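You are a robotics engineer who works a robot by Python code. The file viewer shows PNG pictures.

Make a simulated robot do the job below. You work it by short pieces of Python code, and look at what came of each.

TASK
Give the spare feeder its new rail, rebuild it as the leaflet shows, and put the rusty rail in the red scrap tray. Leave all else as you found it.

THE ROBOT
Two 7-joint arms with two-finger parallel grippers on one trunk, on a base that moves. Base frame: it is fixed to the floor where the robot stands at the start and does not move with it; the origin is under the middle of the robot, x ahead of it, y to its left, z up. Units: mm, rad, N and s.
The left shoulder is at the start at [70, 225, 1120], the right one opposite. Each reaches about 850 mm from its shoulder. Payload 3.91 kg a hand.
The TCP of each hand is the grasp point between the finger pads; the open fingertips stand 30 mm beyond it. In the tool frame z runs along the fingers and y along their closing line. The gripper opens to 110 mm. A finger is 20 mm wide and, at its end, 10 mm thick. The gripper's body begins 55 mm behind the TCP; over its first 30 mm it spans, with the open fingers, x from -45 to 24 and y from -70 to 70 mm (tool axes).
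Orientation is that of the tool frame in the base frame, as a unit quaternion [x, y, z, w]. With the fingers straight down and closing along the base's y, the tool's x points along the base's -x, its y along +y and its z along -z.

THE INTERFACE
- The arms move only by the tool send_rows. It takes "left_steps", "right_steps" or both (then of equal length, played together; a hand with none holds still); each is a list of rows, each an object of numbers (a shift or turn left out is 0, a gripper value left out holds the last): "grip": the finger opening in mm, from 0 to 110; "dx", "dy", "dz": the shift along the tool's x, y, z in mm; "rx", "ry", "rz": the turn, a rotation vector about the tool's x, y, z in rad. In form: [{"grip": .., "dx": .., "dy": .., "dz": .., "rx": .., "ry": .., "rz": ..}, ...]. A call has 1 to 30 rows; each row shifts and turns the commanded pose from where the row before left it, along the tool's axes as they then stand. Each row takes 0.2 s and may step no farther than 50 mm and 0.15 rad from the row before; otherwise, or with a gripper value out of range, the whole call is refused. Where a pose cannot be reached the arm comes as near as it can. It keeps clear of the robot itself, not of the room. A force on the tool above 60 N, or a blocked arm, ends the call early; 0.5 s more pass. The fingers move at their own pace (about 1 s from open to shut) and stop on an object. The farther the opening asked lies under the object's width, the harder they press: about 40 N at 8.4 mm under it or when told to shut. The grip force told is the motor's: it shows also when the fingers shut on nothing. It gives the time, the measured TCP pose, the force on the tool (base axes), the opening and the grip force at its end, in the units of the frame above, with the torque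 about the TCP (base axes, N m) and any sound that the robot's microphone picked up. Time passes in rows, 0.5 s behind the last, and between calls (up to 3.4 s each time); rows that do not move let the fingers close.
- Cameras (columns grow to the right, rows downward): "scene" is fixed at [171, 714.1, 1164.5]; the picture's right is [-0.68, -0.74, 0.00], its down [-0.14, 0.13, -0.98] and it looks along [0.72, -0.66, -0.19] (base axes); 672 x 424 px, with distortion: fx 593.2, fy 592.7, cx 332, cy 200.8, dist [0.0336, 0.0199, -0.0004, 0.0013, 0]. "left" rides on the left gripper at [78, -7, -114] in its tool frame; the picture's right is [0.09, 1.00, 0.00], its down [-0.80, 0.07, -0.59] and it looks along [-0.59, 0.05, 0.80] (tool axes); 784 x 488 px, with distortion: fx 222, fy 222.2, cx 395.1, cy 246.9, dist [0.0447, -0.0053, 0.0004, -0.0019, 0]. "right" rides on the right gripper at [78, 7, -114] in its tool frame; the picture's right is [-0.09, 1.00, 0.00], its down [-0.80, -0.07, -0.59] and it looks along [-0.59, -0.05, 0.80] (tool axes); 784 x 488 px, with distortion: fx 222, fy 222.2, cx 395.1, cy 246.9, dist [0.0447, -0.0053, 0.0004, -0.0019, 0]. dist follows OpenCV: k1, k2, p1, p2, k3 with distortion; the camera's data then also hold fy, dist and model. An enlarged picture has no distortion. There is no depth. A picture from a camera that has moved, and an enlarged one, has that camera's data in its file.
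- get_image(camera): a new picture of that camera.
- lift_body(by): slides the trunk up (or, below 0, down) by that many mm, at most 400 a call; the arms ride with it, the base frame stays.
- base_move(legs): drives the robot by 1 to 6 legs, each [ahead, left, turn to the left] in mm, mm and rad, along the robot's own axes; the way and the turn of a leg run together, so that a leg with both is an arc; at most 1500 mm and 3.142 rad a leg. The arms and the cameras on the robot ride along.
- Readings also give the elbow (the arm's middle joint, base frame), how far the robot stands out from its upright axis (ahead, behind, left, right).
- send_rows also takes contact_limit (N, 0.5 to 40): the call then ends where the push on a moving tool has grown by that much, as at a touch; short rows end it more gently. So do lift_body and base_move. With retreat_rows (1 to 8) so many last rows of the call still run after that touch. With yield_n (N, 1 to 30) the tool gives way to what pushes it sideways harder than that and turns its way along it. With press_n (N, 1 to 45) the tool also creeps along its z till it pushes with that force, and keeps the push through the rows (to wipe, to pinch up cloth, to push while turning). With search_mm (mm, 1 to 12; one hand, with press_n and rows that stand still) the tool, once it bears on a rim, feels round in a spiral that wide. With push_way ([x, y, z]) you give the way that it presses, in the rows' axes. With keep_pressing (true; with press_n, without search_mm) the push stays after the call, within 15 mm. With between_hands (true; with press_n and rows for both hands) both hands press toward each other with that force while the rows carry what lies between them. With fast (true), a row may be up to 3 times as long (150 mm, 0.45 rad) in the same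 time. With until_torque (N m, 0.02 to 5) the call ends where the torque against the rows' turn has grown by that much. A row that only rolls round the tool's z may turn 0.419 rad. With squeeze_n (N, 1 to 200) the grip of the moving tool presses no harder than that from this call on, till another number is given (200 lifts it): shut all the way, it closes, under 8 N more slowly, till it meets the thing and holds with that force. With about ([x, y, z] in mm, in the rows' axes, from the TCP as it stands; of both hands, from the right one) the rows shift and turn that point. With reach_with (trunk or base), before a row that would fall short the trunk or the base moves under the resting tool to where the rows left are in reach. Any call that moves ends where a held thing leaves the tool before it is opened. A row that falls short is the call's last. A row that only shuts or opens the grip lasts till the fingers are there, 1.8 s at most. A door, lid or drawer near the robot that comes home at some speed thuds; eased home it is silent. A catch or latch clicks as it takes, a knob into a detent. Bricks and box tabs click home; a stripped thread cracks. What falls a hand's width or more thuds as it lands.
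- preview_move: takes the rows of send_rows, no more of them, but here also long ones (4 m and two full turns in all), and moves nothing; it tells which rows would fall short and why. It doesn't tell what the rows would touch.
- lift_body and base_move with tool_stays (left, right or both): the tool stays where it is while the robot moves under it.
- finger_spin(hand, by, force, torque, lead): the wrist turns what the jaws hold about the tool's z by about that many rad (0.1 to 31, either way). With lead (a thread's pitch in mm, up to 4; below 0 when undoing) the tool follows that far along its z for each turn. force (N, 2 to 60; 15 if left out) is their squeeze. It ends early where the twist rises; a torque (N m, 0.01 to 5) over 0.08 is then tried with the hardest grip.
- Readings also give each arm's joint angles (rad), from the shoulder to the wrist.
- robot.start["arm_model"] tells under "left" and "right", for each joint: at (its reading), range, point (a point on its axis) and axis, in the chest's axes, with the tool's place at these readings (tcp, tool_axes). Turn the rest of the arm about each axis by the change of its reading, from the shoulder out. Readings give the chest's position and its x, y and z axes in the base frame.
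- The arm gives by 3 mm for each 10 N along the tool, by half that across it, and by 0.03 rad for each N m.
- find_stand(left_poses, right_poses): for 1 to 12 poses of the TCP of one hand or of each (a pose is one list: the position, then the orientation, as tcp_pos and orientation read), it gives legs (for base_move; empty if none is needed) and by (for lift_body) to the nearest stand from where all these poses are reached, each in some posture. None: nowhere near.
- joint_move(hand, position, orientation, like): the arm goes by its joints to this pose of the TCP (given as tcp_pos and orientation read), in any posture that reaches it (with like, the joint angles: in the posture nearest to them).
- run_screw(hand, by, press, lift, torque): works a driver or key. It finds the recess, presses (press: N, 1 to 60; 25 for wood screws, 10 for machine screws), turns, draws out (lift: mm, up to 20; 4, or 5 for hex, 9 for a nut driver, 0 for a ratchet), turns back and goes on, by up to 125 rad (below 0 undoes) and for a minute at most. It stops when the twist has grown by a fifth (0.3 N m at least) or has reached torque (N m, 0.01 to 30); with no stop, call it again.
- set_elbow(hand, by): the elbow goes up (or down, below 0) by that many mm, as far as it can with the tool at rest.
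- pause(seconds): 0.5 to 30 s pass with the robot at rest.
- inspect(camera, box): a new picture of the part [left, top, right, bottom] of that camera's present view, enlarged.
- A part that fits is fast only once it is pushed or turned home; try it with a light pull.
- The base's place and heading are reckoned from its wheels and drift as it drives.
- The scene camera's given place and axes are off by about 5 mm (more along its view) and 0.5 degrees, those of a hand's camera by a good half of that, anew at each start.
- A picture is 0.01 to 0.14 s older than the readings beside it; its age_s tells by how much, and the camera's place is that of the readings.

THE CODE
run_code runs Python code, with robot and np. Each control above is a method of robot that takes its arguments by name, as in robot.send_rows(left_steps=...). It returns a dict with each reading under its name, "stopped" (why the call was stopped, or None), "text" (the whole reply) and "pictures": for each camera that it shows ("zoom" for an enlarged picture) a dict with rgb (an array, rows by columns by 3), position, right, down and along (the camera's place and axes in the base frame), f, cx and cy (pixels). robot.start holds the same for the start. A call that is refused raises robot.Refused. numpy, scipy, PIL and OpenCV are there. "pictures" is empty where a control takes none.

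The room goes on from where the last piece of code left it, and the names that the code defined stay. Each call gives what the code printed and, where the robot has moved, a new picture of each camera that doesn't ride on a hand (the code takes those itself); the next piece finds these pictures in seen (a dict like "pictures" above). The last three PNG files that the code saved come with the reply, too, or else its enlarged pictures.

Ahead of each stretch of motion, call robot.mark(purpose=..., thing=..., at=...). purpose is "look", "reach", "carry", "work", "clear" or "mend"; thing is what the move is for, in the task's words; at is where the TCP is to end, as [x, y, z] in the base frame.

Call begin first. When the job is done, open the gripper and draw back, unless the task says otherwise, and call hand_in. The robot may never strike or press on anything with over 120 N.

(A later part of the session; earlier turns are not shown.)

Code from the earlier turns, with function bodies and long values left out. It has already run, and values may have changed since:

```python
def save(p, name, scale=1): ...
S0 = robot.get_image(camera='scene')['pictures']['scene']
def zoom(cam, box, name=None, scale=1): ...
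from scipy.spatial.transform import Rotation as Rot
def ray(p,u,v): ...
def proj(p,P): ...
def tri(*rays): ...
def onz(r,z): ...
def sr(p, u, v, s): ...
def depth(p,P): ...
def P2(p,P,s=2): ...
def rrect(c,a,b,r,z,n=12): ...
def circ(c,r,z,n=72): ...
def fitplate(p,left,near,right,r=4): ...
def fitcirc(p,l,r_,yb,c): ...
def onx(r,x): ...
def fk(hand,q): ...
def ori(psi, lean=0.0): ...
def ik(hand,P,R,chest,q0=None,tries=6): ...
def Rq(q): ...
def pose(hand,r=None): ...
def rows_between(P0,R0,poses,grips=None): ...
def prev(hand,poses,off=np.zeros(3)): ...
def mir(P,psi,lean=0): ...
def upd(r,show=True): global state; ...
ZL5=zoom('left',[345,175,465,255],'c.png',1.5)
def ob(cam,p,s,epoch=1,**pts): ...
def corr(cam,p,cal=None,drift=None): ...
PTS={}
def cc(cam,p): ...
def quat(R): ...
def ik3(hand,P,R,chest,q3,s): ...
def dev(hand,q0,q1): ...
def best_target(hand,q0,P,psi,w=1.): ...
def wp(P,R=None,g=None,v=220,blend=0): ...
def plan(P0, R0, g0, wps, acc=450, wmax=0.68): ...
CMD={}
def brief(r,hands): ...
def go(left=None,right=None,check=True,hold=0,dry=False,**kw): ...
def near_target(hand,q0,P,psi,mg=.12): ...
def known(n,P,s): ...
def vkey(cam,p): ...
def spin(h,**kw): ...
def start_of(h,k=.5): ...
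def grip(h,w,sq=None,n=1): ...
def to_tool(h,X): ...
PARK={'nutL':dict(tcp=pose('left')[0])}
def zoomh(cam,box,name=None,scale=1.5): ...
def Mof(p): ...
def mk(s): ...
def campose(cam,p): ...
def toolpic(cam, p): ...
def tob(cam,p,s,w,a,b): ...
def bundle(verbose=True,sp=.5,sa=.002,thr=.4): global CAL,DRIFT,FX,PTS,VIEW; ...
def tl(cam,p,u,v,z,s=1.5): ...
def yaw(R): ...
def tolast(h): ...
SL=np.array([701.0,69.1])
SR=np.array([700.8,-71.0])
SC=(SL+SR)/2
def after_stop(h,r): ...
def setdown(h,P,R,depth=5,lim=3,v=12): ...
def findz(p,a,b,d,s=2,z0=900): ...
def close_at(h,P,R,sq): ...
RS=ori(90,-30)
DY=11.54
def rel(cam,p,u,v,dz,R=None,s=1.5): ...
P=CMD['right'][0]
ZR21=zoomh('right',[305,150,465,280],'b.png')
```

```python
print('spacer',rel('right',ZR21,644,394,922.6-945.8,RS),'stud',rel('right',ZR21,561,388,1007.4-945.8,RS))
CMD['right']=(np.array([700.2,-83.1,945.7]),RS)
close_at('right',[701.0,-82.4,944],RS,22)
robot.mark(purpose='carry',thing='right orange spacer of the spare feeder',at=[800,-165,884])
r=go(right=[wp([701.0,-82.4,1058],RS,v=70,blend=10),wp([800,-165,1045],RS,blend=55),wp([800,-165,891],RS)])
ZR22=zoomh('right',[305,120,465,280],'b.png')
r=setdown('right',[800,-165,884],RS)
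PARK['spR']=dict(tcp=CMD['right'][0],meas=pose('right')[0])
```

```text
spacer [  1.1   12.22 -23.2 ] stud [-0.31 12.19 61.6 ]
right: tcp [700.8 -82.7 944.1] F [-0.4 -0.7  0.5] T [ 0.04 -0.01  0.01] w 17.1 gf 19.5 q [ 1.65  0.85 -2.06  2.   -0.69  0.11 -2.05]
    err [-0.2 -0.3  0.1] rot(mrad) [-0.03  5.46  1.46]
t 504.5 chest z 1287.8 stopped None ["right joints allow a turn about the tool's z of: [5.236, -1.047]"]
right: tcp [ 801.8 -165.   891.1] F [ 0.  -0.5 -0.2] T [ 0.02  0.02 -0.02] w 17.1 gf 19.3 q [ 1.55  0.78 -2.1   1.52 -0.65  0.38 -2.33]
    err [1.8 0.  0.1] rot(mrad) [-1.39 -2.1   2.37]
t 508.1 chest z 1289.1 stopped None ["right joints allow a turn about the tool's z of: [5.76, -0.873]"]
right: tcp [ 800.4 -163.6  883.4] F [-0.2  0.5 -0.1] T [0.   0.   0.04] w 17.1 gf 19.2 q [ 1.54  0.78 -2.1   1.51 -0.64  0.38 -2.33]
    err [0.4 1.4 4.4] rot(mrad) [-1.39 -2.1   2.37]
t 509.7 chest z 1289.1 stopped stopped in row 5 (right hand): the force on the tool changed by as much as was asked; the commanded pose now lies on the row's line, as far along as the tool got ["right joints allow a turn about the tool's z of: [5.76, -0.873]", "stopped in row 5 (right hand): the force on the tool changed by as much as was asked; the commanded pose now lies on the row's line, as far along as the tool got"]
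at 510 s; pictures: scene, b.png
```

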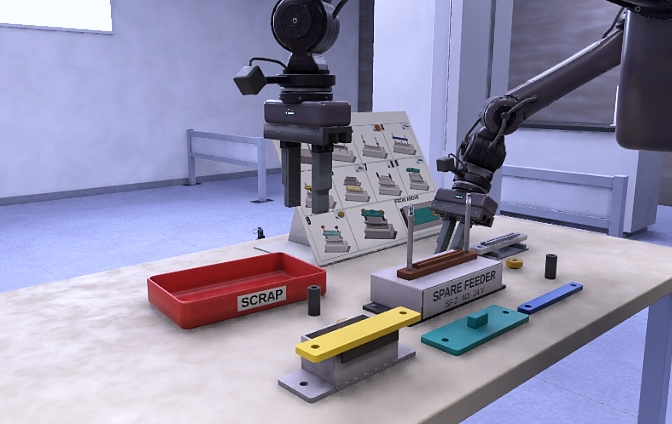

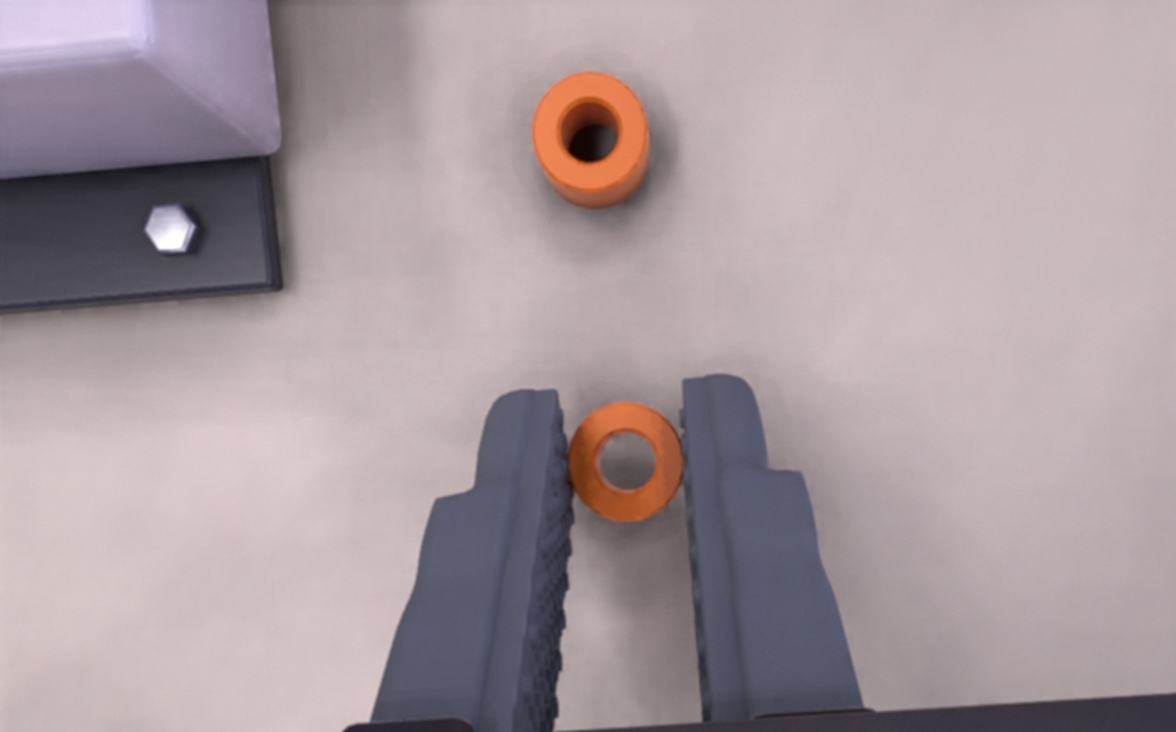

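```python
robot.mark(purpose='clear',thing='right orange spacer of the spare feeder',at=[800,-165,920])
grip('right',32)
NR=(PTS['hN']+PTS['hF'])/2; print(NR)
robot.mark(purpose='reach',thing='rusty rail',at=[*SC,933])
P=CMD['right'][0]
r=go(right=[wp([P[0],P[1],950],RS,v=120,blend=25),wp([NR[0],NR[1],950],ori(90),g=44,blend=25),wp([NR[0],NR[1],897],ori(90),v=90)],
     left=[wp([*SC,1052],ori(90),blend=22),wp([*SC,934],ori(90),v=100)])
ZL23=zoomh('left',[265,50,535,290],'a.png')
ZR23=zoomh('right',[255,50,525,290],'b.png')
```

```text
right: tcp [ 800.2 -163.5  883.7] F [0.1 1.  0.2] T [0.01 0.   0.01] w 32.3 gf 0.0 q [ 1.54  0.78 -2.1   1.51 -0.64  0.38 -2.33]
    err [0.2 1.5 0.3] rot(mrad) [-4.49 -1.73  1.  ]
t 510.4 chest z 1289.1 stopped None ['left_mean force: [-0.18, 0.18, -0.04]', 'right_mean force: [0.27, -0.13, -0.25]', "right joints allow a turn about the tool's z of: [5.76, -0.873]"]
[ 779.64 -300.94  874.4 ]
left: tcp [701.8   2.3 933.4] F [-0.2  0.1  0.5] T [ 0.01  0.   -0.04] w 42.2 gf 0.1 q [ 1.75  0.16 -2.07  1.75 -1.08  0.09  1.57]
    err [ 0.9   3.25 -0.6 ] rot(mrad) [ 4.24 -4.24  0.  ]
right: tcp [ 779.9 -301.5  896. ] F [-0.9 -0.9 -0.1] T [0. 0. 0.] w 44.4 gf 0.0 q [ 1.71  0.83 -2.21  1.59 -1.03  0.08 -2.4 ]
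    err [ 0.26 -0.56 -1.  ] rot(mrad) [-1.41  1.41  0.  ]
t 514.4 chest z 1288.6 stopped None ["left joints allow a turn about the tool's z of: [4.887, -1.571]", "right joints allow a turn about the tool's z of: [5.585, -0.698]"]
at 514 s; pictures: scene, a.png, b.png
```

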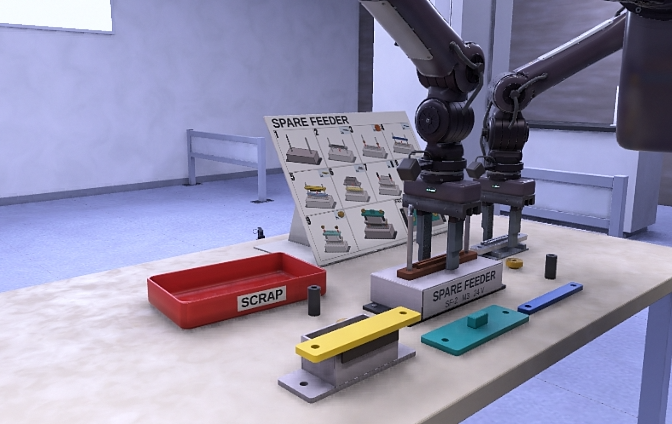

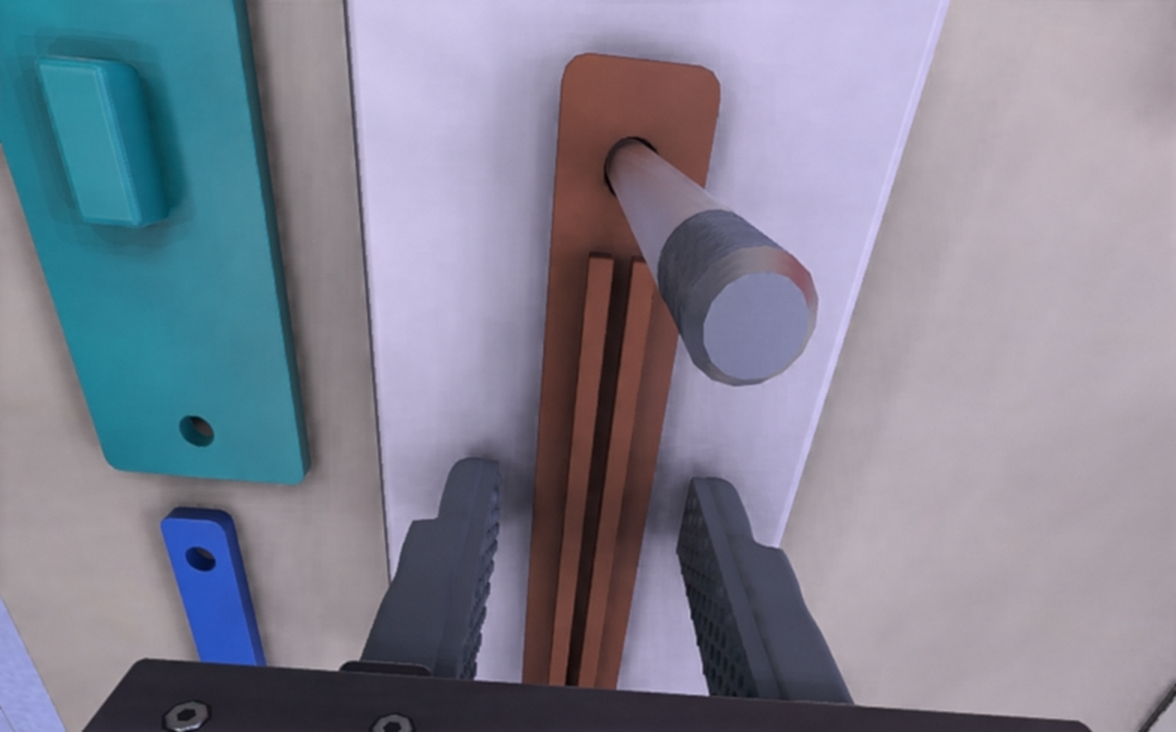

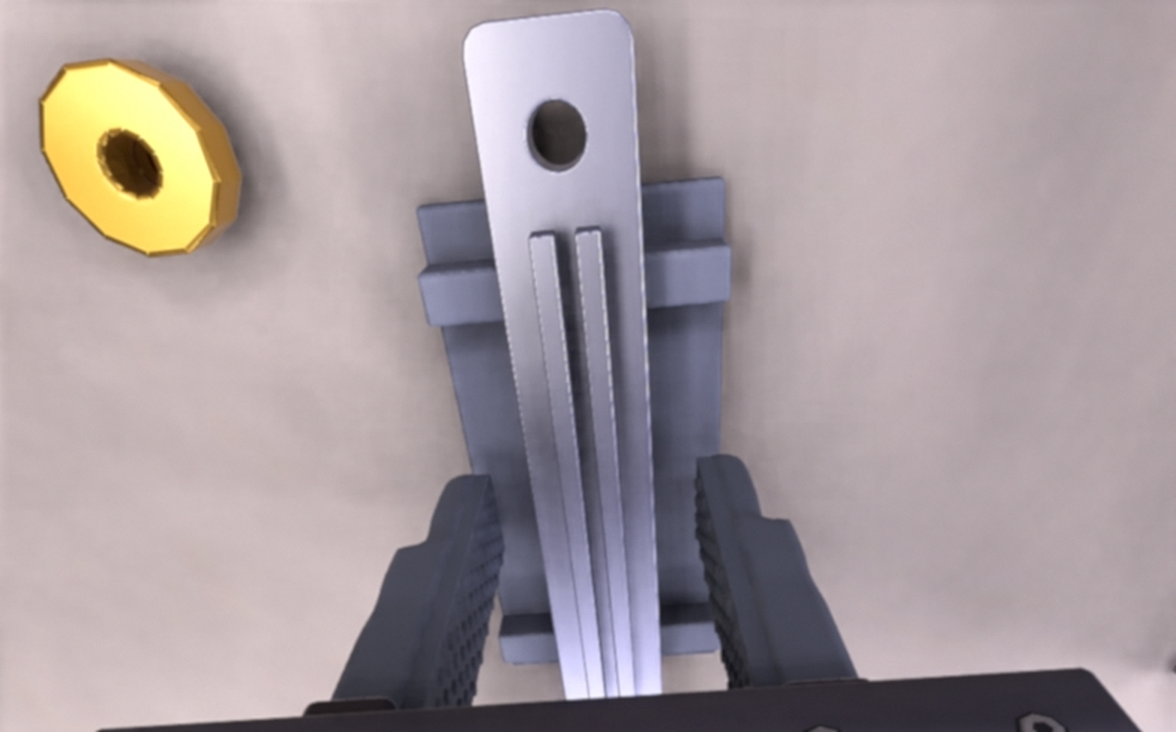

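```python
print('stud',tl('left',ZL23,756,324,-74),'rusty',[tl('left',ZL23,u,v,22.8) for u,v in ((560,100),(719,112),(524,678),(618,684))])
print('new hole',tl('right',ZR23,557,135,21.6),'new',[tl('right',ZR23,u,v,21.6) for u,v in ((465,65),(635,55),(566,695),(662,690))])
q5=cc('left',ZL5); TR=np.array([onz(sr(q5,u,v,1.5),890) for u,v in ((180,122),(1027,276),(882,668),(134,547))]); print(TR,TR.mean(0))
s0=cc('scene',S0); print(tri(sr(s0,362,604,2),sr(q5,1016,282,1.5)))
ty=np.degrees(np.arctan2(*(TR[1]+TR[2]-TR[0]-TR[3])[[1,0]])); print('tray yaw',ty)
for x in (870,880,890,900):
    print(x,prev('left',[([*SC,1060],ori(90)),([x-20,220,1000],ori(ty)),([x,232,886],ori(ty))])['text'])
```

```text
stud [ 68.64  -0.33 -74.  ] rusty [array([ 76.44, -13.36,  22.8 ]), array([77.17, 12.31, 22.8 ]), array([-49.4 , -12.99,  22.8 ]), array([-49.29,  12.27,  22.8 ])]
new hole [70.99  0.16 21.6 ] new [array([ 80.98, -12.62,  21.6 ]), array([79.93, 13.12, 21.6 ]), array([-51.75, -12.94,  21.6 ]), array([-52.23,  12.43,  21.6 ])]
[[823.46 117.58 890.  ]
 [848.35 353.53 890.  ]
 [986.34 339.78 890.  ]
 [960.27 102.75 890.  ]] [904.6  228.41 890.  ]
(array([850.57, 351.4 , 891.91]), [1.33, 1.33])
tray yaw 83.85175480666517
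870 every row is in reach
880 every row is in reach
890 every row is in reach
900 every row is in reach
at 514 s; pictures: scene
```

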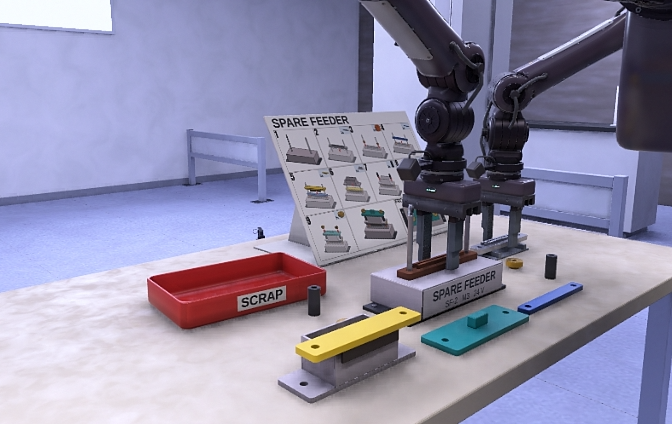

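```python
CMD['left']=(np.array([701.4,0.9,933.6]),ori(90))
grip('left',0,35)
robot.mark(purpose='carry',thing='rusty rail',at=[890,230,886.5])
r=go(left=[wp([701.1,0.4,1062],ori(90),v=80,blend=10),wp([850,200,1035],ori(ty),blend=70),wp([890,230,960],ori(ty),blend=30),wp([890,230,894],ori(ty),v=120)])
ZL24=zoomh('left',[165,0,635,300],'a.png')
```

```text
left: tcp [702.    2.3 933.6] F [-0.5  1.2  0.5] T [0.06 0.   0.02] w 25.9 gf 30.1 q [ 1.75  0.15 -2.07  1.74 -1.09  0.09  1.57]
    err [0.6 1.4 0. ] rot(mrad) [ 5.65 -0.    1.41]
t 516.0 chest z 1288.5 stopped None ['left_mean force: [-0.11, 0.14, 0.06]', 'right_mean force: [-0.03, 0.13, -0.22]', "left joints allow a turn about the tool's z of: [4.887, -1.571]"]
left: tcp [888.4 230.2 892.9] F [ 0.8  0.1 -3.7] T [-0.02  0.02 -0.01] w 25.9 gf 29.7 q [ 1.6   0.42 -2.19  1.06 -1.04  0.3   0.62]
    err [-1.6  0.2 -1.1] rot(mrad) [-2.98 -2.67  2.59]
t 521.1 chest z 1291.1 stopped None ["left joints allow a turn about the tool's z of: [3.84, -2.793]"]
at 521 s; pictures: scene, a.png
```

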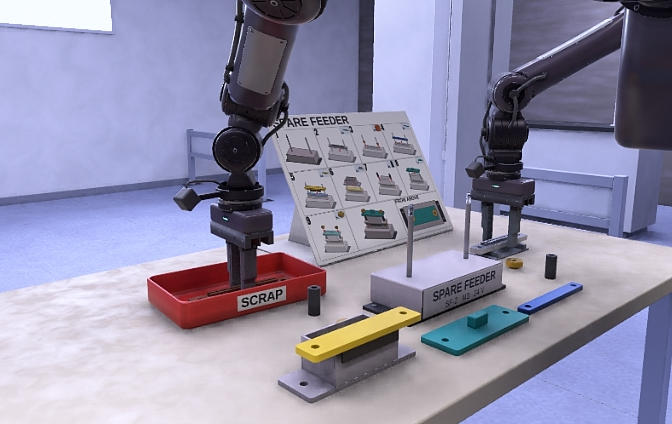

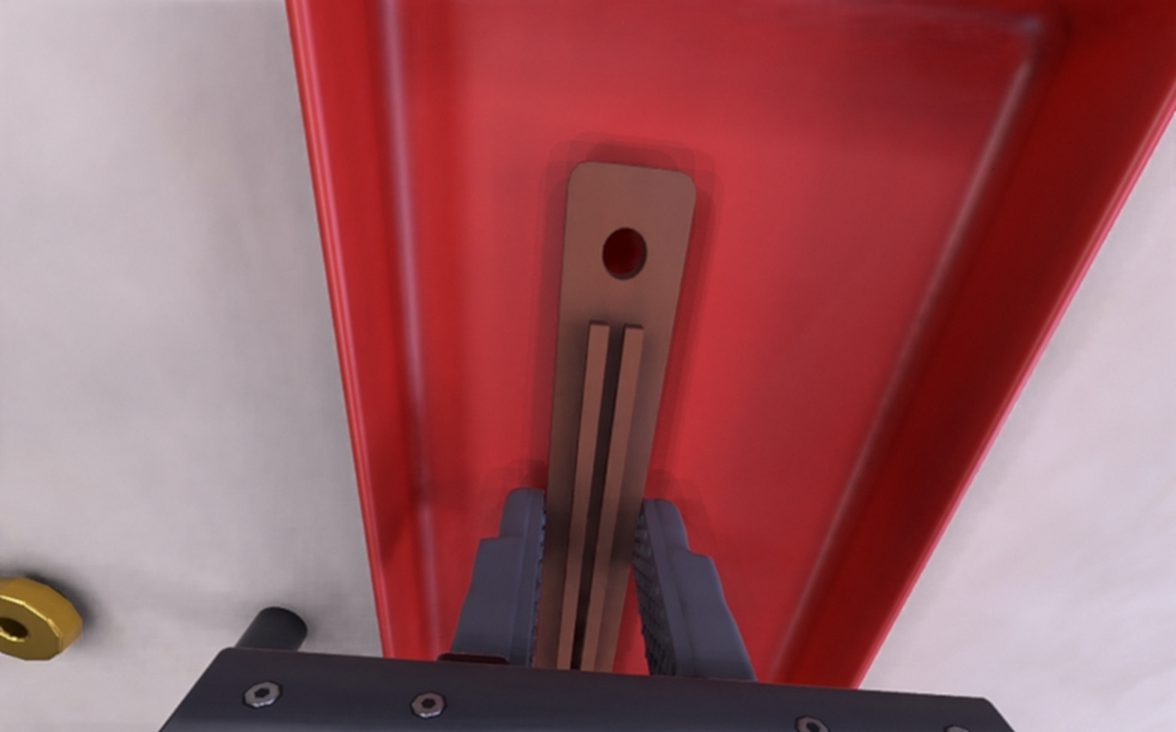

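```python
r=setdown('left',[890,230,886],ori(ty),lim=4)
robot.mark(purpose='clear',thing='rusty rail',at=[720,250,1040])
grip('left',46)
robot.mark(purpose='reach',thing='new rail',at=[779.6,-301,896.5])
grip('right',0,40)
robot.mark(purpose='carry',thing='new rail',at=[701,-2,932.5])
P=CMD['left'][0]; Pr=CMD['right'][0]
r=go(left=[wp([P[0],P[1],960],ori(ty),v=120,blend=25),wp([720,250,1040],ori(90),g=48)],
     right=[wp([Pr[0],Pr[1],930],ori(90),v=100,blend=15),wp([755,-215,1060],ori(90),blend=45),wp([701,-2,1060],ori(90),blend=10),wp([701,-2,1046],ori(90),v=50)])
ZR24=zoomh('right',[315,60,465,160],'b.png')
ZS11=zoom('scene',[385,170,495,239],'a.png',2)
```

```text
left: tcp [888.9 230.8 888.8] F [ 0.1  0.5 -3.7] T [0.11 0.01 0.  ] w 25.9 gf 30.0 q [ 1.59  0.41 -2.18  1.04 -1.04  0.29  0.61]
    err [-1.1  0.8  7.8] rot(mrad) [ 1.18 -4.31  2.59]
t 522.8 chest z 1291.1 stopped stopped in row 6 (left hand): the force on the tool changed by as much as was asked; the commanded pose now lies on the row's line, as far along as the tool got ["left joints allow a turn about the tool's z of: [3.84, -2.793]", "stopped in row 6 (left hand): the force on the tool changed by as much as was asked; the commanded pose now lies on the row's line, as far along as the tool got"]
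left: tcp [888.9 229.6 889.3] F [-0.4  0.   0.7] T [ 0.03 -0.02 -0.04] w 45.9 gf 0.0 q [ 1.58  0.41 -2.18  1.04 -1.04  0.3   0.61]
    err [-1.1 -0.4  0.5] rot(mrad) [ 1.34 -1.49  2.59]
t 523.5 chest z 1290.7 stopped None ['left_mean force: [-0.36, 0.06, -1.25]', 'right_mean force: [-0.11, 0.29, 0.07]', "left joints allow a turn about the tool's z of: [3.84, -2.793]"]
right: tcp [ 780.5 -301.6  896.8] F [-0.3 -0.4  0.8] T [ 0.01  0.01 -0.07] w 25.6 gf 40.1 q [ 1.71  0.84 -2.21  1.59 -1.03  0.08 -2.4 ]
    err [ 0.86 -0.66 -0.2 ] rot(mrad) [-2.83  2.83  0.  ]
t 524.5 chest z 1290.7 stopped None ['left_mean force: [-0.1, -0.06, -0.14]', 'right_mean force: [-0.13, 0.29, -0.12]', "right joints allow a turn about the tool's z of: [5.585, -0.698]"]
left: tcp [ 719.9  250.7 1039.8] F [1.7 0.2 0.6] T [0.   0.01 0.02] w 47.7 gf 0.0 q [ 2.07  0.96 -2.13  2.02 -1.32  0.19  1.01]
    err [-0.1  0.7 -0.2] rot(mrad) [-1.41  4.24 -5.66]
right: tcp [ 701.1   -3.4 1045.2] F [ 0.6 -0.3 -4. ] T [ 0.    0.02 -0.03] w 25.6 gf 39.6 q [ 1.96  0.22 -1.92  1.84 -1.22  0.29 -1.54]
    err [ 0.1 -1.4 -0.8] rot(mrad) [-2.83  2.83  0.  ]
t 528.5 chest z 1291.6 stopped None ["left joints allow a turn about the tool's z of: [4.014, -1.92]", "right joints allow a turn about the tool's z of: [4.538, -1.571]"]
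at 529 s; pictures: scene, b.png, a.png
```

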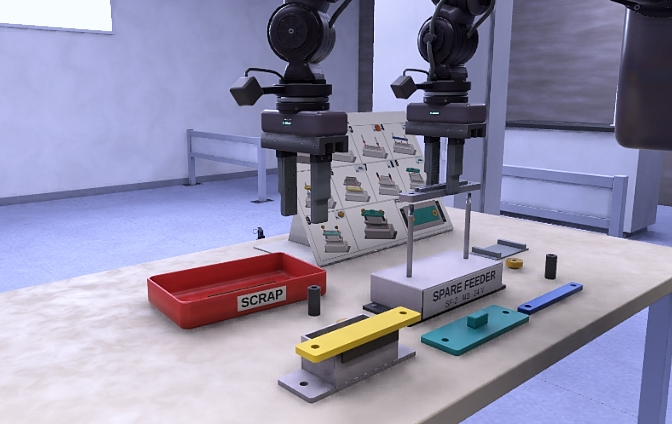

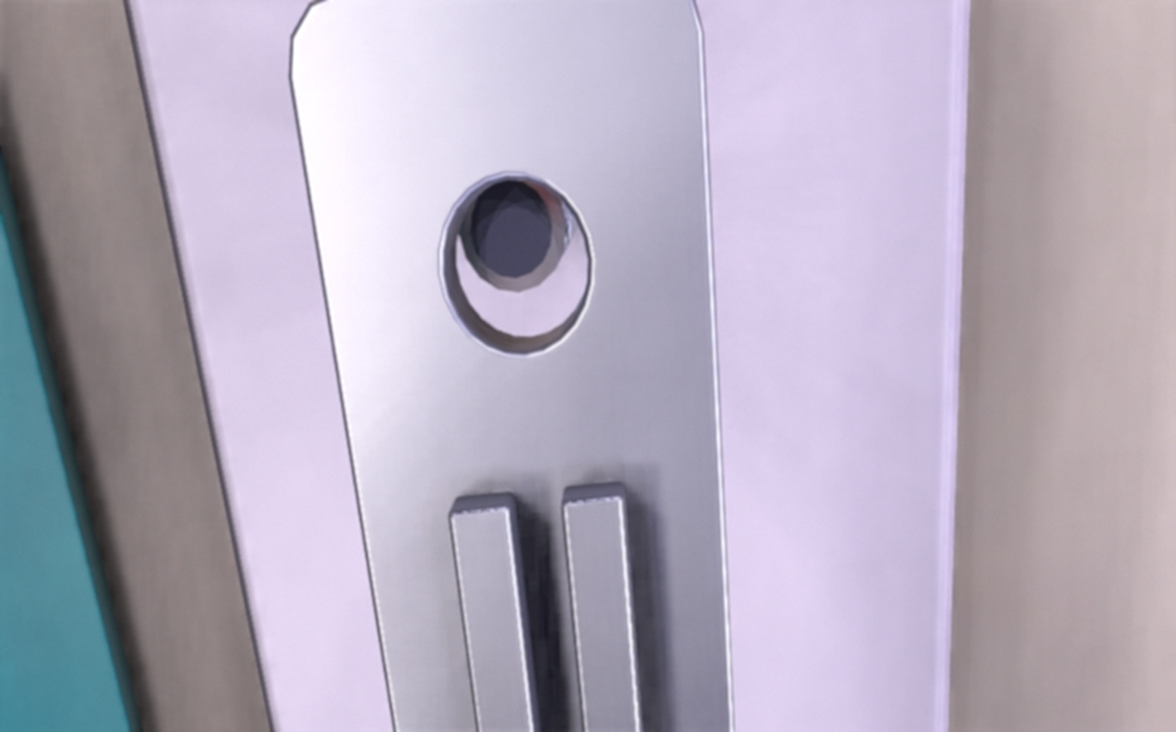

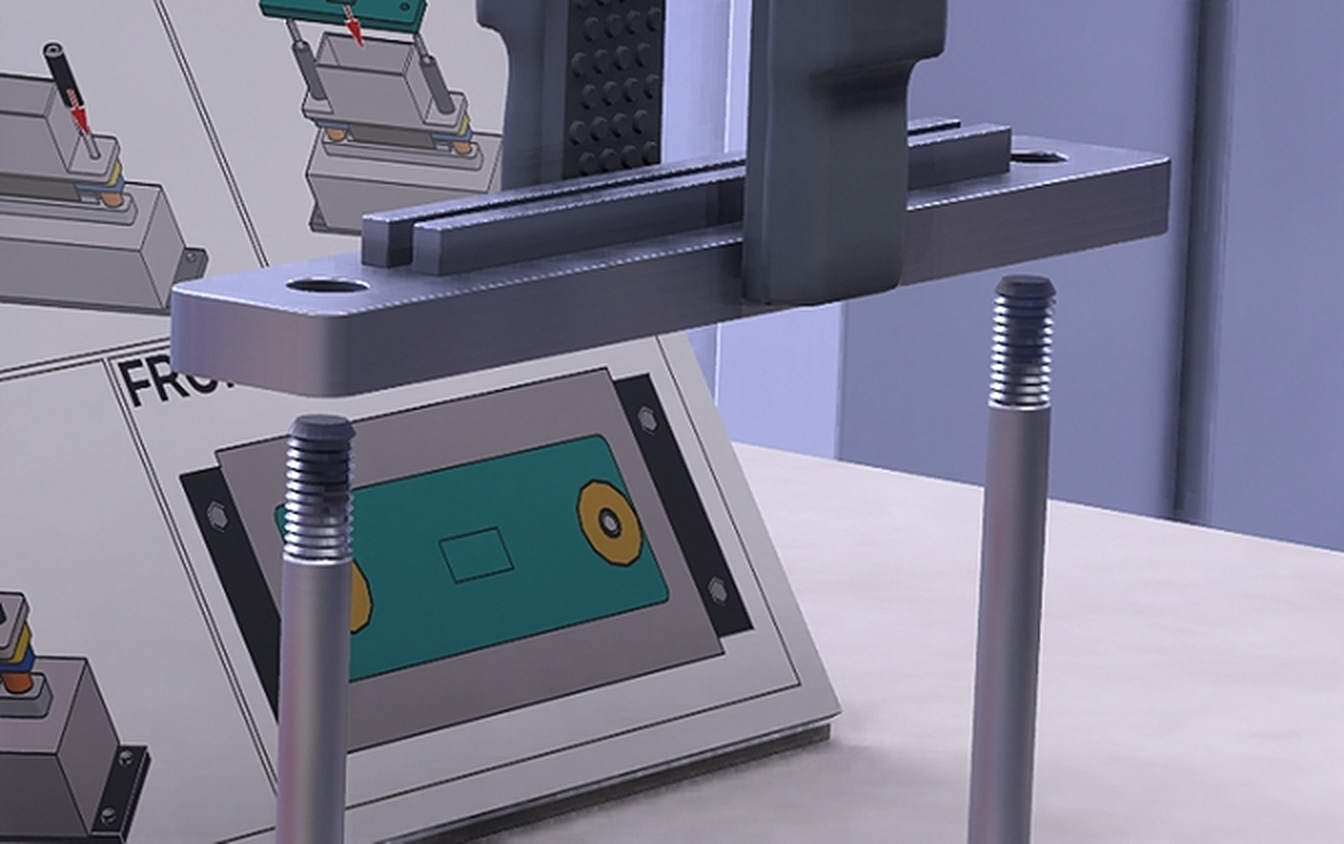

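```python
ZTOP=1007.4
def lat(p,hole,stud,s=2):
    q=cc('scene',p); S=onz(sr(q,*stud,s),ZTOP)
    # use the known stud range to be safe
    Sk=min((SL,SR),key=lambda k:np.linalg.norm(k-S[:2])); o,d=sr(q,*stud,s); t=np.linalg.norm(Sk-o[:2])/np.linalg.norm(d[:2]); S=o+d*t
    o,d=sr(q,*hole,s); H=o+d*np.linalg.norm(Sk-o[:2])/np.linalg.norm(d[:2])
    n=np.array([d[1],-d[0]])/np.linalg.norm(d[:2]) # picture's right
    return n,float((H-S)[:2]@n),float(H[2]-S[2])
def bar_fix(cam,p,hole,stud,zh,ps=None,hs=None,ss=None):
    a=lat(ps,hs[0],ss[0]); b=lat(ps,hs[1],ss[1]); print('scene L',a,'R',b)
    H=tl(cam,p,*hole,zh); S=tl(cam,p,*stud,zh+a[2]); e=(ori(90)@(H-S))[:2]; print('hole',H,'stud',S,'hole-stud (base)',e,'along n',e@a[0])
    # right hole error: same y error, x error from the scene
    eR=np.array([(b[1]-e[1]*b[0][1])/b[0][0],e[1]]); print('right hole error',eR)
    return e,eR
e,eR=bar_fix('right',ZR24,(516.5,263),(510,230),21.8,ZS11,((327,286),(1032,157)),((321,421),(1026,281)))
```

```text
scene L (array([-0.77, -0.64]), 0.2774781164818086, 15.861939565604303) R (array([-0.83, -0.56]), 0.055831394881424634, 16.129024784739045)
hole [70.69  0.19 21.8 ] stud [72.   -0.89 37.66] hole-stud (base) [ 1.07 -1.31] along n 0.0039037542414944205
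right hole error [ 0.82 -1.31]
at 529 s; pictures: none, as the robot has not moved
```

```python
def insert(h,corr,zend,first=3,yawfix=0.,lim=9,v=25):
    P0,R0=start_of(h); R1=Rot.from_rotvec([0,0,yawfix]).as_matrix()@R0
    A=P0+[corr[0],corr[1],-first]
    poses=[(P0+(A-P0)*.5,Rot.from_rotvec([0,0,yawfix/2]).as_matrix()@R0),(A,R1)]
    z=A[2]
    while z>zend+1e-6:
        z=max(zend,z-(2.5 if (A[2]-z<10 or z-zend<9) else 5)); poses.append((np.array([A[0],A[1],z]),R1))
    if len(poses)>30:
        poses=poses[:6]+[(np.array([A[0],A[1],z]),R1) for z in np.linspace(poses[5][0][2],poses[-5][0][2],21)[1:]]+poses[-4:]
    r=upd(robot.send_rows(**{h+'_steps':rows_between(P0,R0,poses)},contact_limit=lim),False); CMD[h]=poses[-1]; brief(r,[h]); after_stop(h,r); return r
r=insert('right',-(e+eR)/2,927.5)
ZR25=zoomh('right',[255,50,525,290],'b.png')
ZS12=zoom('scene',[385,225,495,294],'a.png',2)
```

```text
right: tcp [701.   -1.3 932.1] F [ 0.2 -0.6 -2.9] T [ 0.04 -0.01  0.02] w 25.6 gf 39.7 q [ 1.74  0.14 -2.07  1.73 -1.08  0.09 -1.58]
    err [ 0.92 -0.19  4.6 ] rot(mrad) [-1.98  1.98  0.  ]
t 534.8 chest z 1291.5 stopped stopped in row 29 (right hand): the force on the tool changed by as much as was asked; the commanded pose now lies on the row's line, as far along as the tool got ["right joints allow a turn about the tool's z of: [4.712, -1.745]", "stopped in row 29 (right hand): the force on the tool changed by as much as was asked; the commanded pose now lies on the row's line, as far along as the tool got"]
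at 535 s; pictures: scene, b.png, a.png
```

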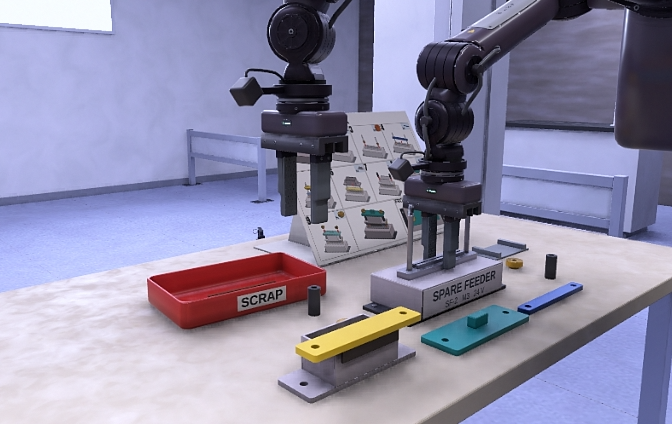

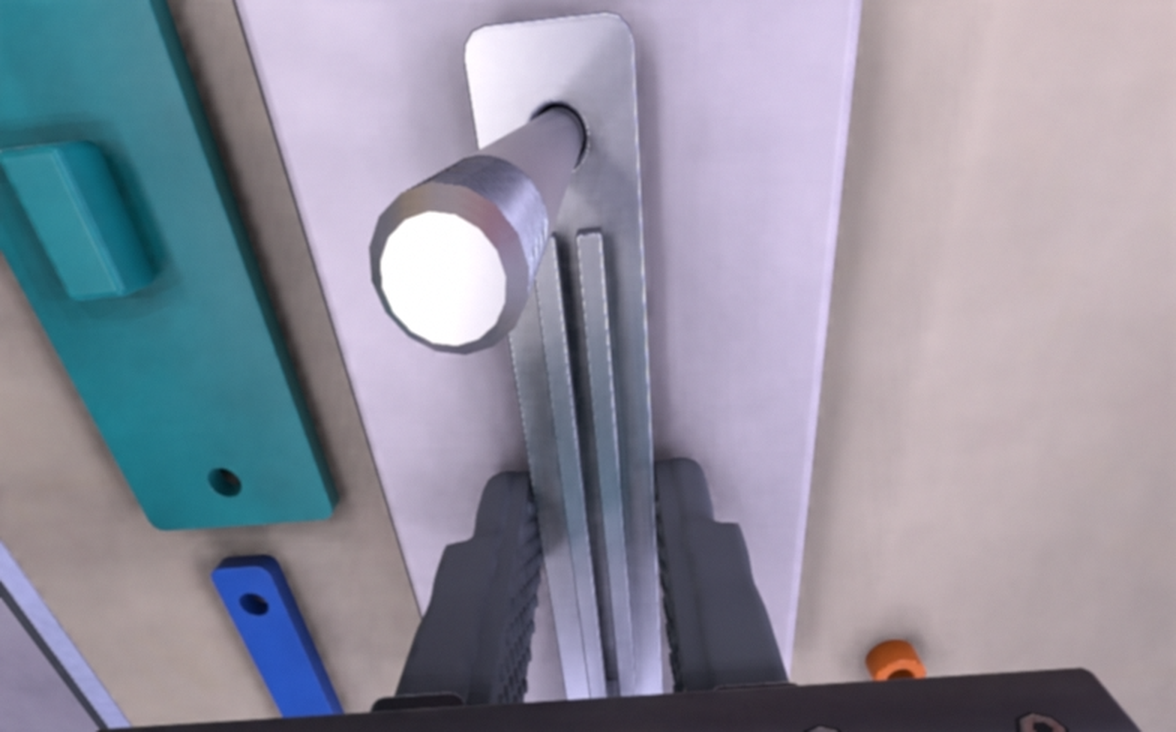

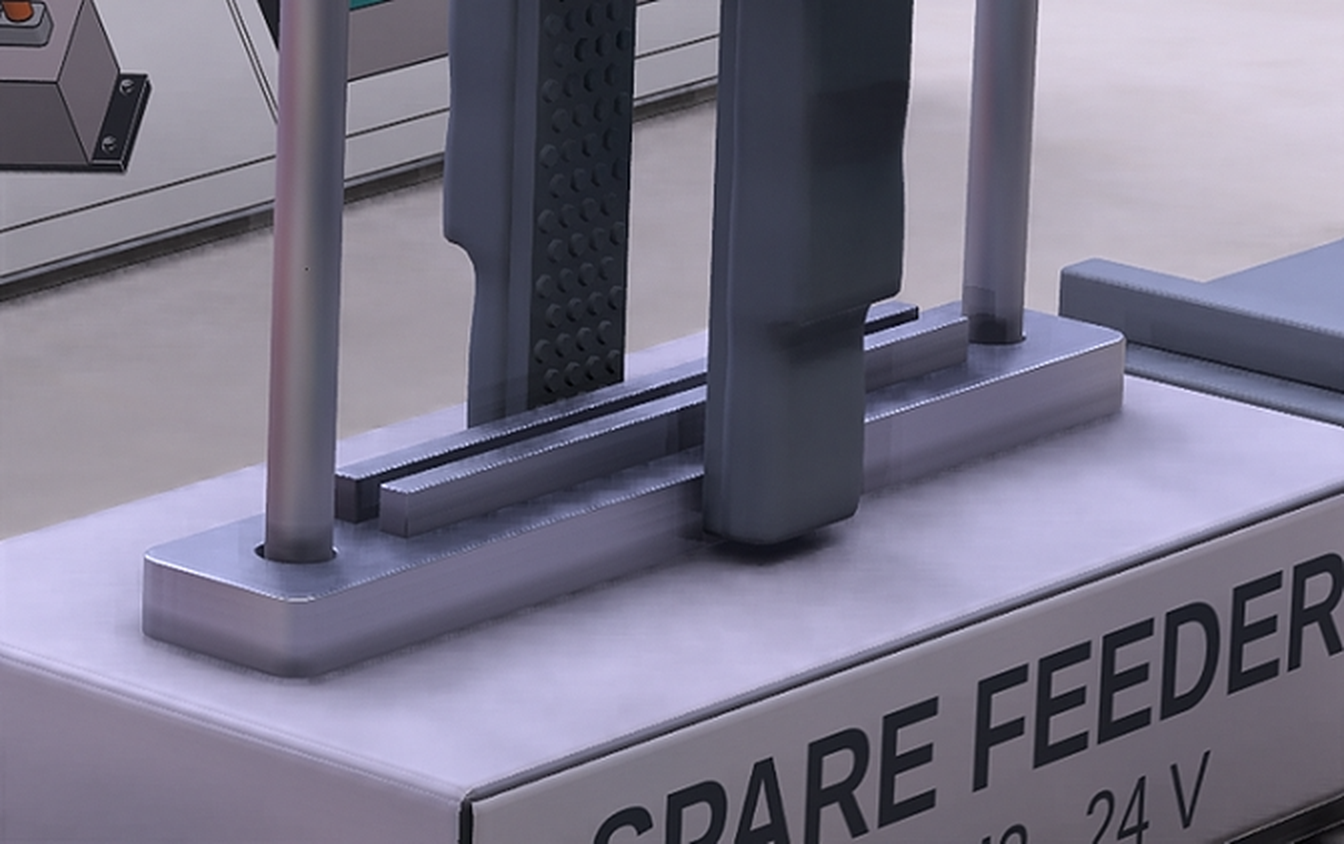

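```python
robot.mark(purpose='clear',thing='new rail',at=[701,-1,1050])
grip('right',40)
robot.mark(purpose='reach',thing='orange spacer for the right stud',at=[800.3,-163.7,883.3])
P=CMD['right'][0]
r=go(right=[wp([P[0],P[1],1058],ori(90),v=150,blend=18),wp([800.3,-163.7,1045],RS,g=32,blend=50),wp([800.3,-163.7,884],RS,v=150)])
ZR26=zoomh('right',[305,150,465,280],'b.png')
```

```text
right: tcp [699.6  -2.4 932.3] F [0.3 0.4 0. ] T [0.01 0.   0.01] w 39.6 gf 0.0 q [ 1.74  0.14 -2.07  1.73 -1.08  0.09 -1.58]
    err [-0.48 -1.29  0.2 ] rot(mrad) [-1.98  4.81  1.41]
t 535.7 chest z 1291.7 stopped None ['left_mean force: [0.18, -0.21, -0.09]', 'right_mean force: [0.02, 0.11, -0.52]', "right joints allow a turn about the tool's z of: [4.712, -1.745]"]
right: tcp [ 801.5 -163.7  884.4] F [-0.1 -0.2  0.2] T [0.01 0.01 0.02] w 31.4 gf 0.0 q [ 1.52  0.78 -2.09  1.5  -0.64  0.38 -2.34]
    err [1.2 0.  0.4] rot(mrad) [ 1.34 -2.83  5.1 ]
t 540.0 chest z 1292.7 stopped None ["right joints allow a turn about the tool's z of: [5.76, -0.873]"]
at 540 s; pictures: scene, b.png
```

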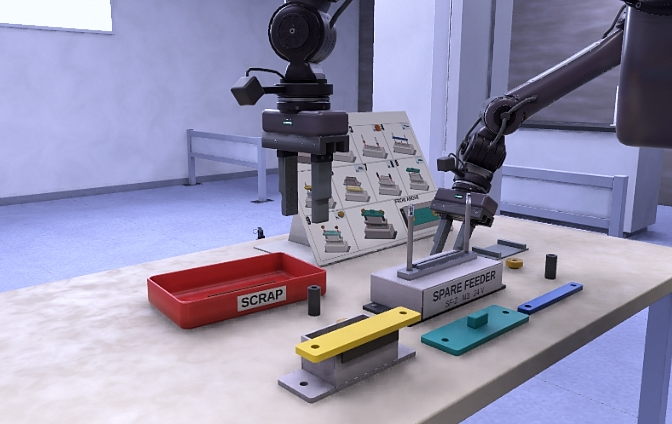

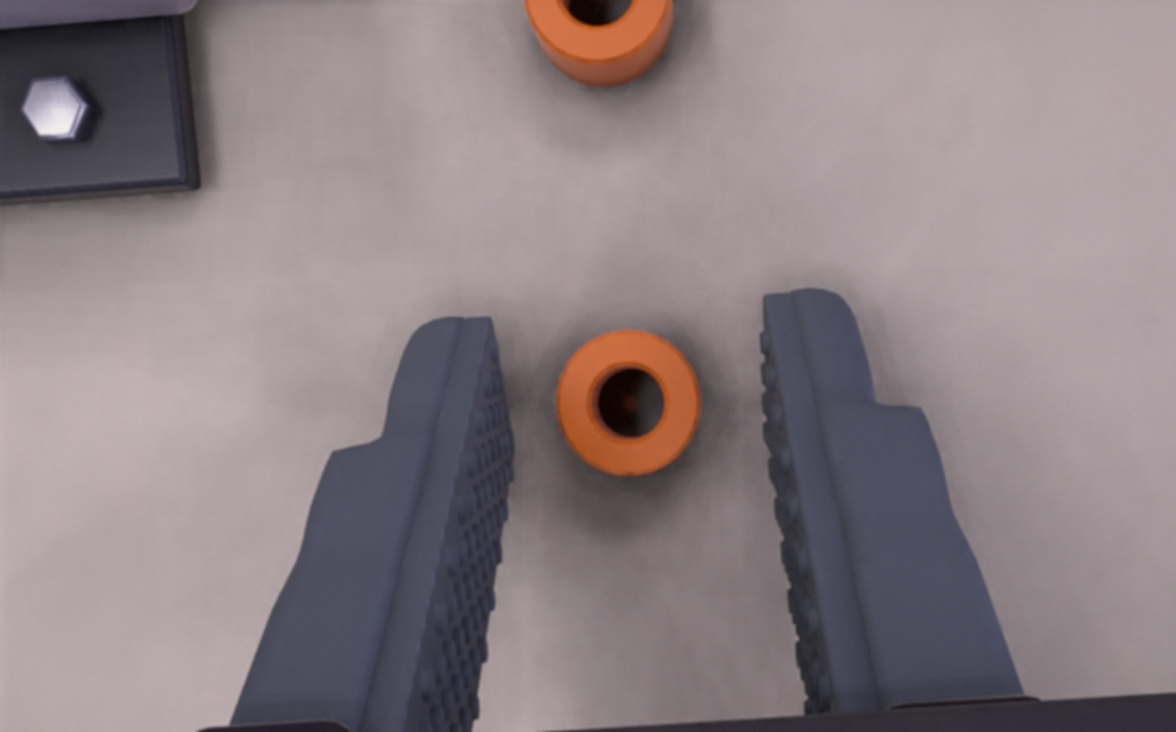

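```python
print(rel('right',ZR26,629,402,-21.8,RS))
P0,_=start_of('right'); close_at('right',P0+[-.7,0,-.7],RS,25)
robot.mark(purpose='carry',thing='orange spacer for the right stud',at=[700.8,-82.2,943.7])
r=go(right=[wp([800,-163.7,1058],RS,blend=50),wp([700.8,-82.2,1059],RS,blend=10),wp([700.8,-82.2,1046],RS,v=50)])
ZR27=zoomh('right',[345,180,435,250],'b.png')
ZS13=zoom('scene',[440,170,510,214],'a.png',2)
```

```text
[ -0.77  11.37 -21.8 ]
right: tcp [ 800.8 -164.2  884.2] F [-0.2 -0.5 -0.6] T [ 0.03  0.03 -0.01] w 17.2 gf 23.2 q [ 1.52  0.78 -2.09  1.51 -0.64  0.37 -2.33]
    err [ 0.84 -0.5   0.78] rot(mrad) [ 1.34 -0.63 -3.1 ]
t 541.5 chest z 1292.7 stopped None ["right joints allow a turn about the tool's z of: [5.76, -0.873]"]
right: tcp [ 700.7  -80.6 1045.9] F [-0.7  0.1 -0.6] T [ 0.03 -0.04  0.  ] w 17.2 gf 23.4 q [ 1.84  0.92 -1.95  2.12 -0.85  0.24 -1.9 ]
    err [-0.1  1.6 -0.1] rot(mrad) [ 1.34 -0.63 -3.1 ]
t 543.8 chest z 1292.0 stopped None ["right joints allow a turn about the tool's z of: [5.061, -1.222]"]
at 544 s; pictures: scene, b.png, a.png
```

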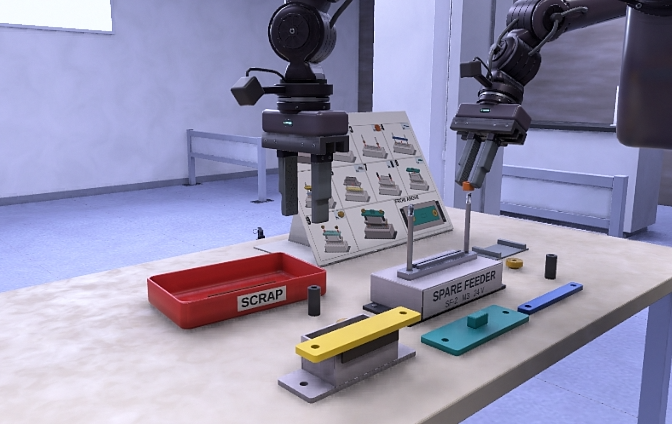

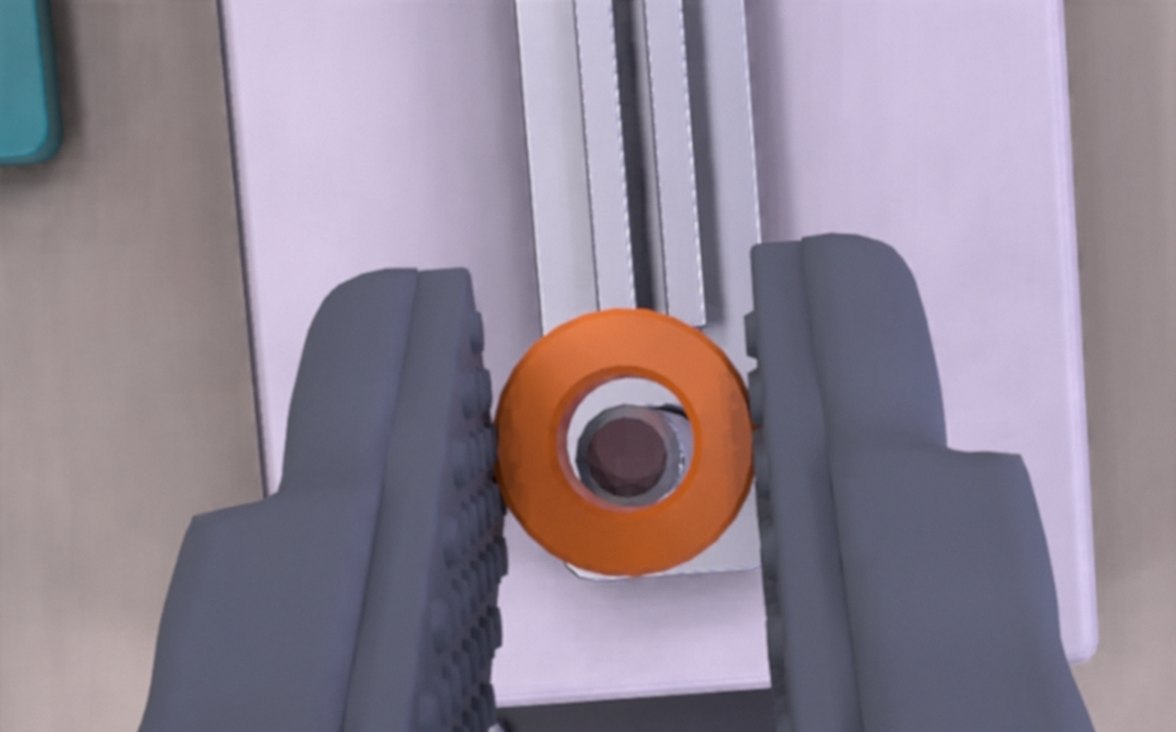

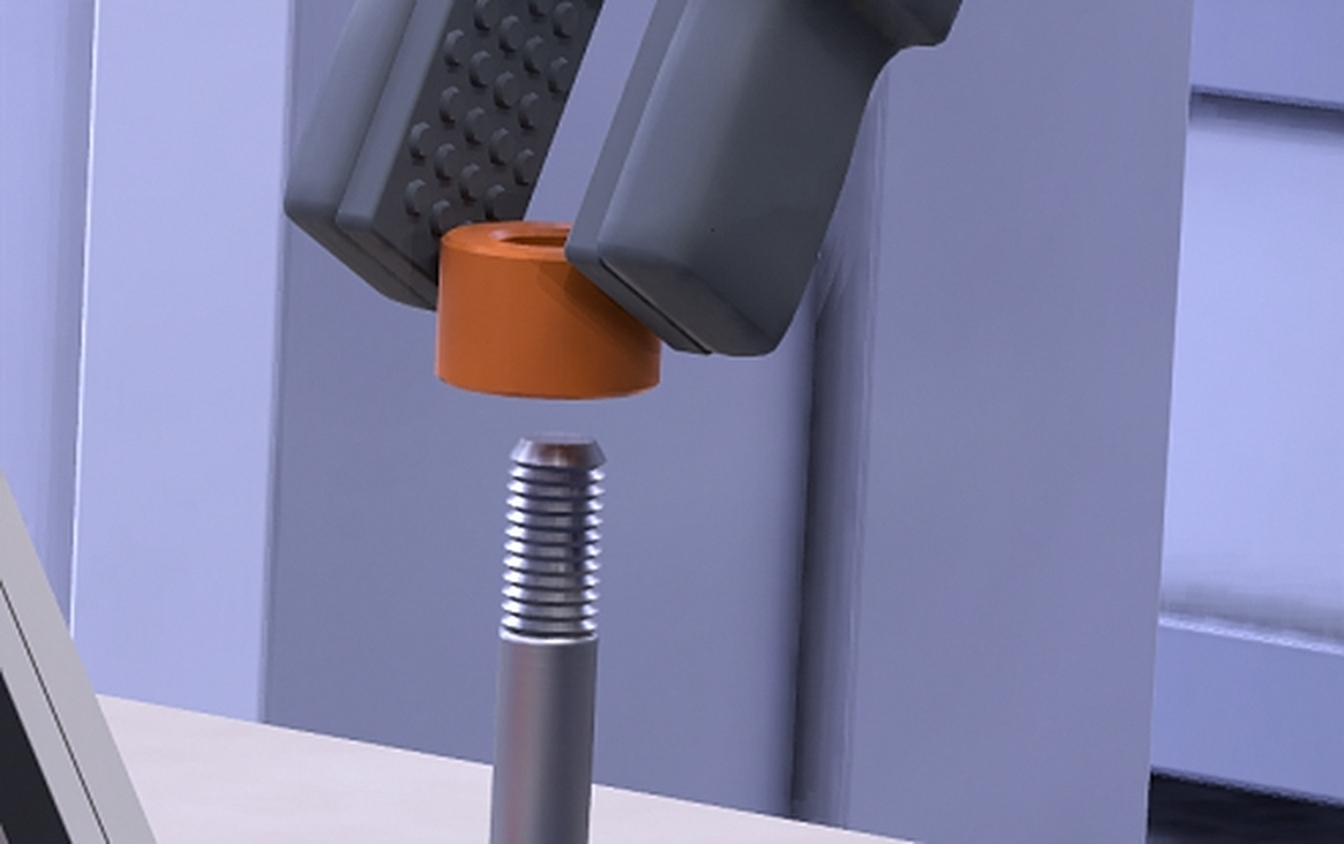

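```python
H=rel('right',ZR27,630,441,-33.4,RS); S=rel('right',ZR27,626,456,-38,RS); print(H,S,H-S,rel('right',ZR27,625,442,-22,RS))
r=insert('right',(S-H)[:2],939,lim=6)
ZS13=zoom('scene',[435,225,505,269],'a.png',2)
```

```text
[ -0.23  10.88 -33.4 ] [ -0.82   9.81 -38.  ] [0.59 1.07 4.6 ] [ -0.06  10.83 -22.  ]
right: tcp [700.4 -82.4 944.9] F [-0.5  0.4 -0.2] T [ 0.02 -0.01  0.04] w 17.2 gf 23.4 q [ 1.66  0.86 -2.08  2.01 -0.67  0.11 -2.04]
    err [0.22 0.39 5.9 ] rot(mrad) [ 0.94 -0.44 -2.17]
t 549.8 chest z 1287.8 stopped stopped in row 27 (right hand): the force on the tool changed by as much as was asked; the commanded pose now lies on the row's line, as far along as the tool got ["right joints allow a turn about the tool's z of: [5.236, -1.047]", "stopped in row 27 (right hand): the force on the tool changed by as much as was asked; the commanded pose now lies on the row's line, as far along as the tool got"]
at 550 s; pictures: scene, a.png
```

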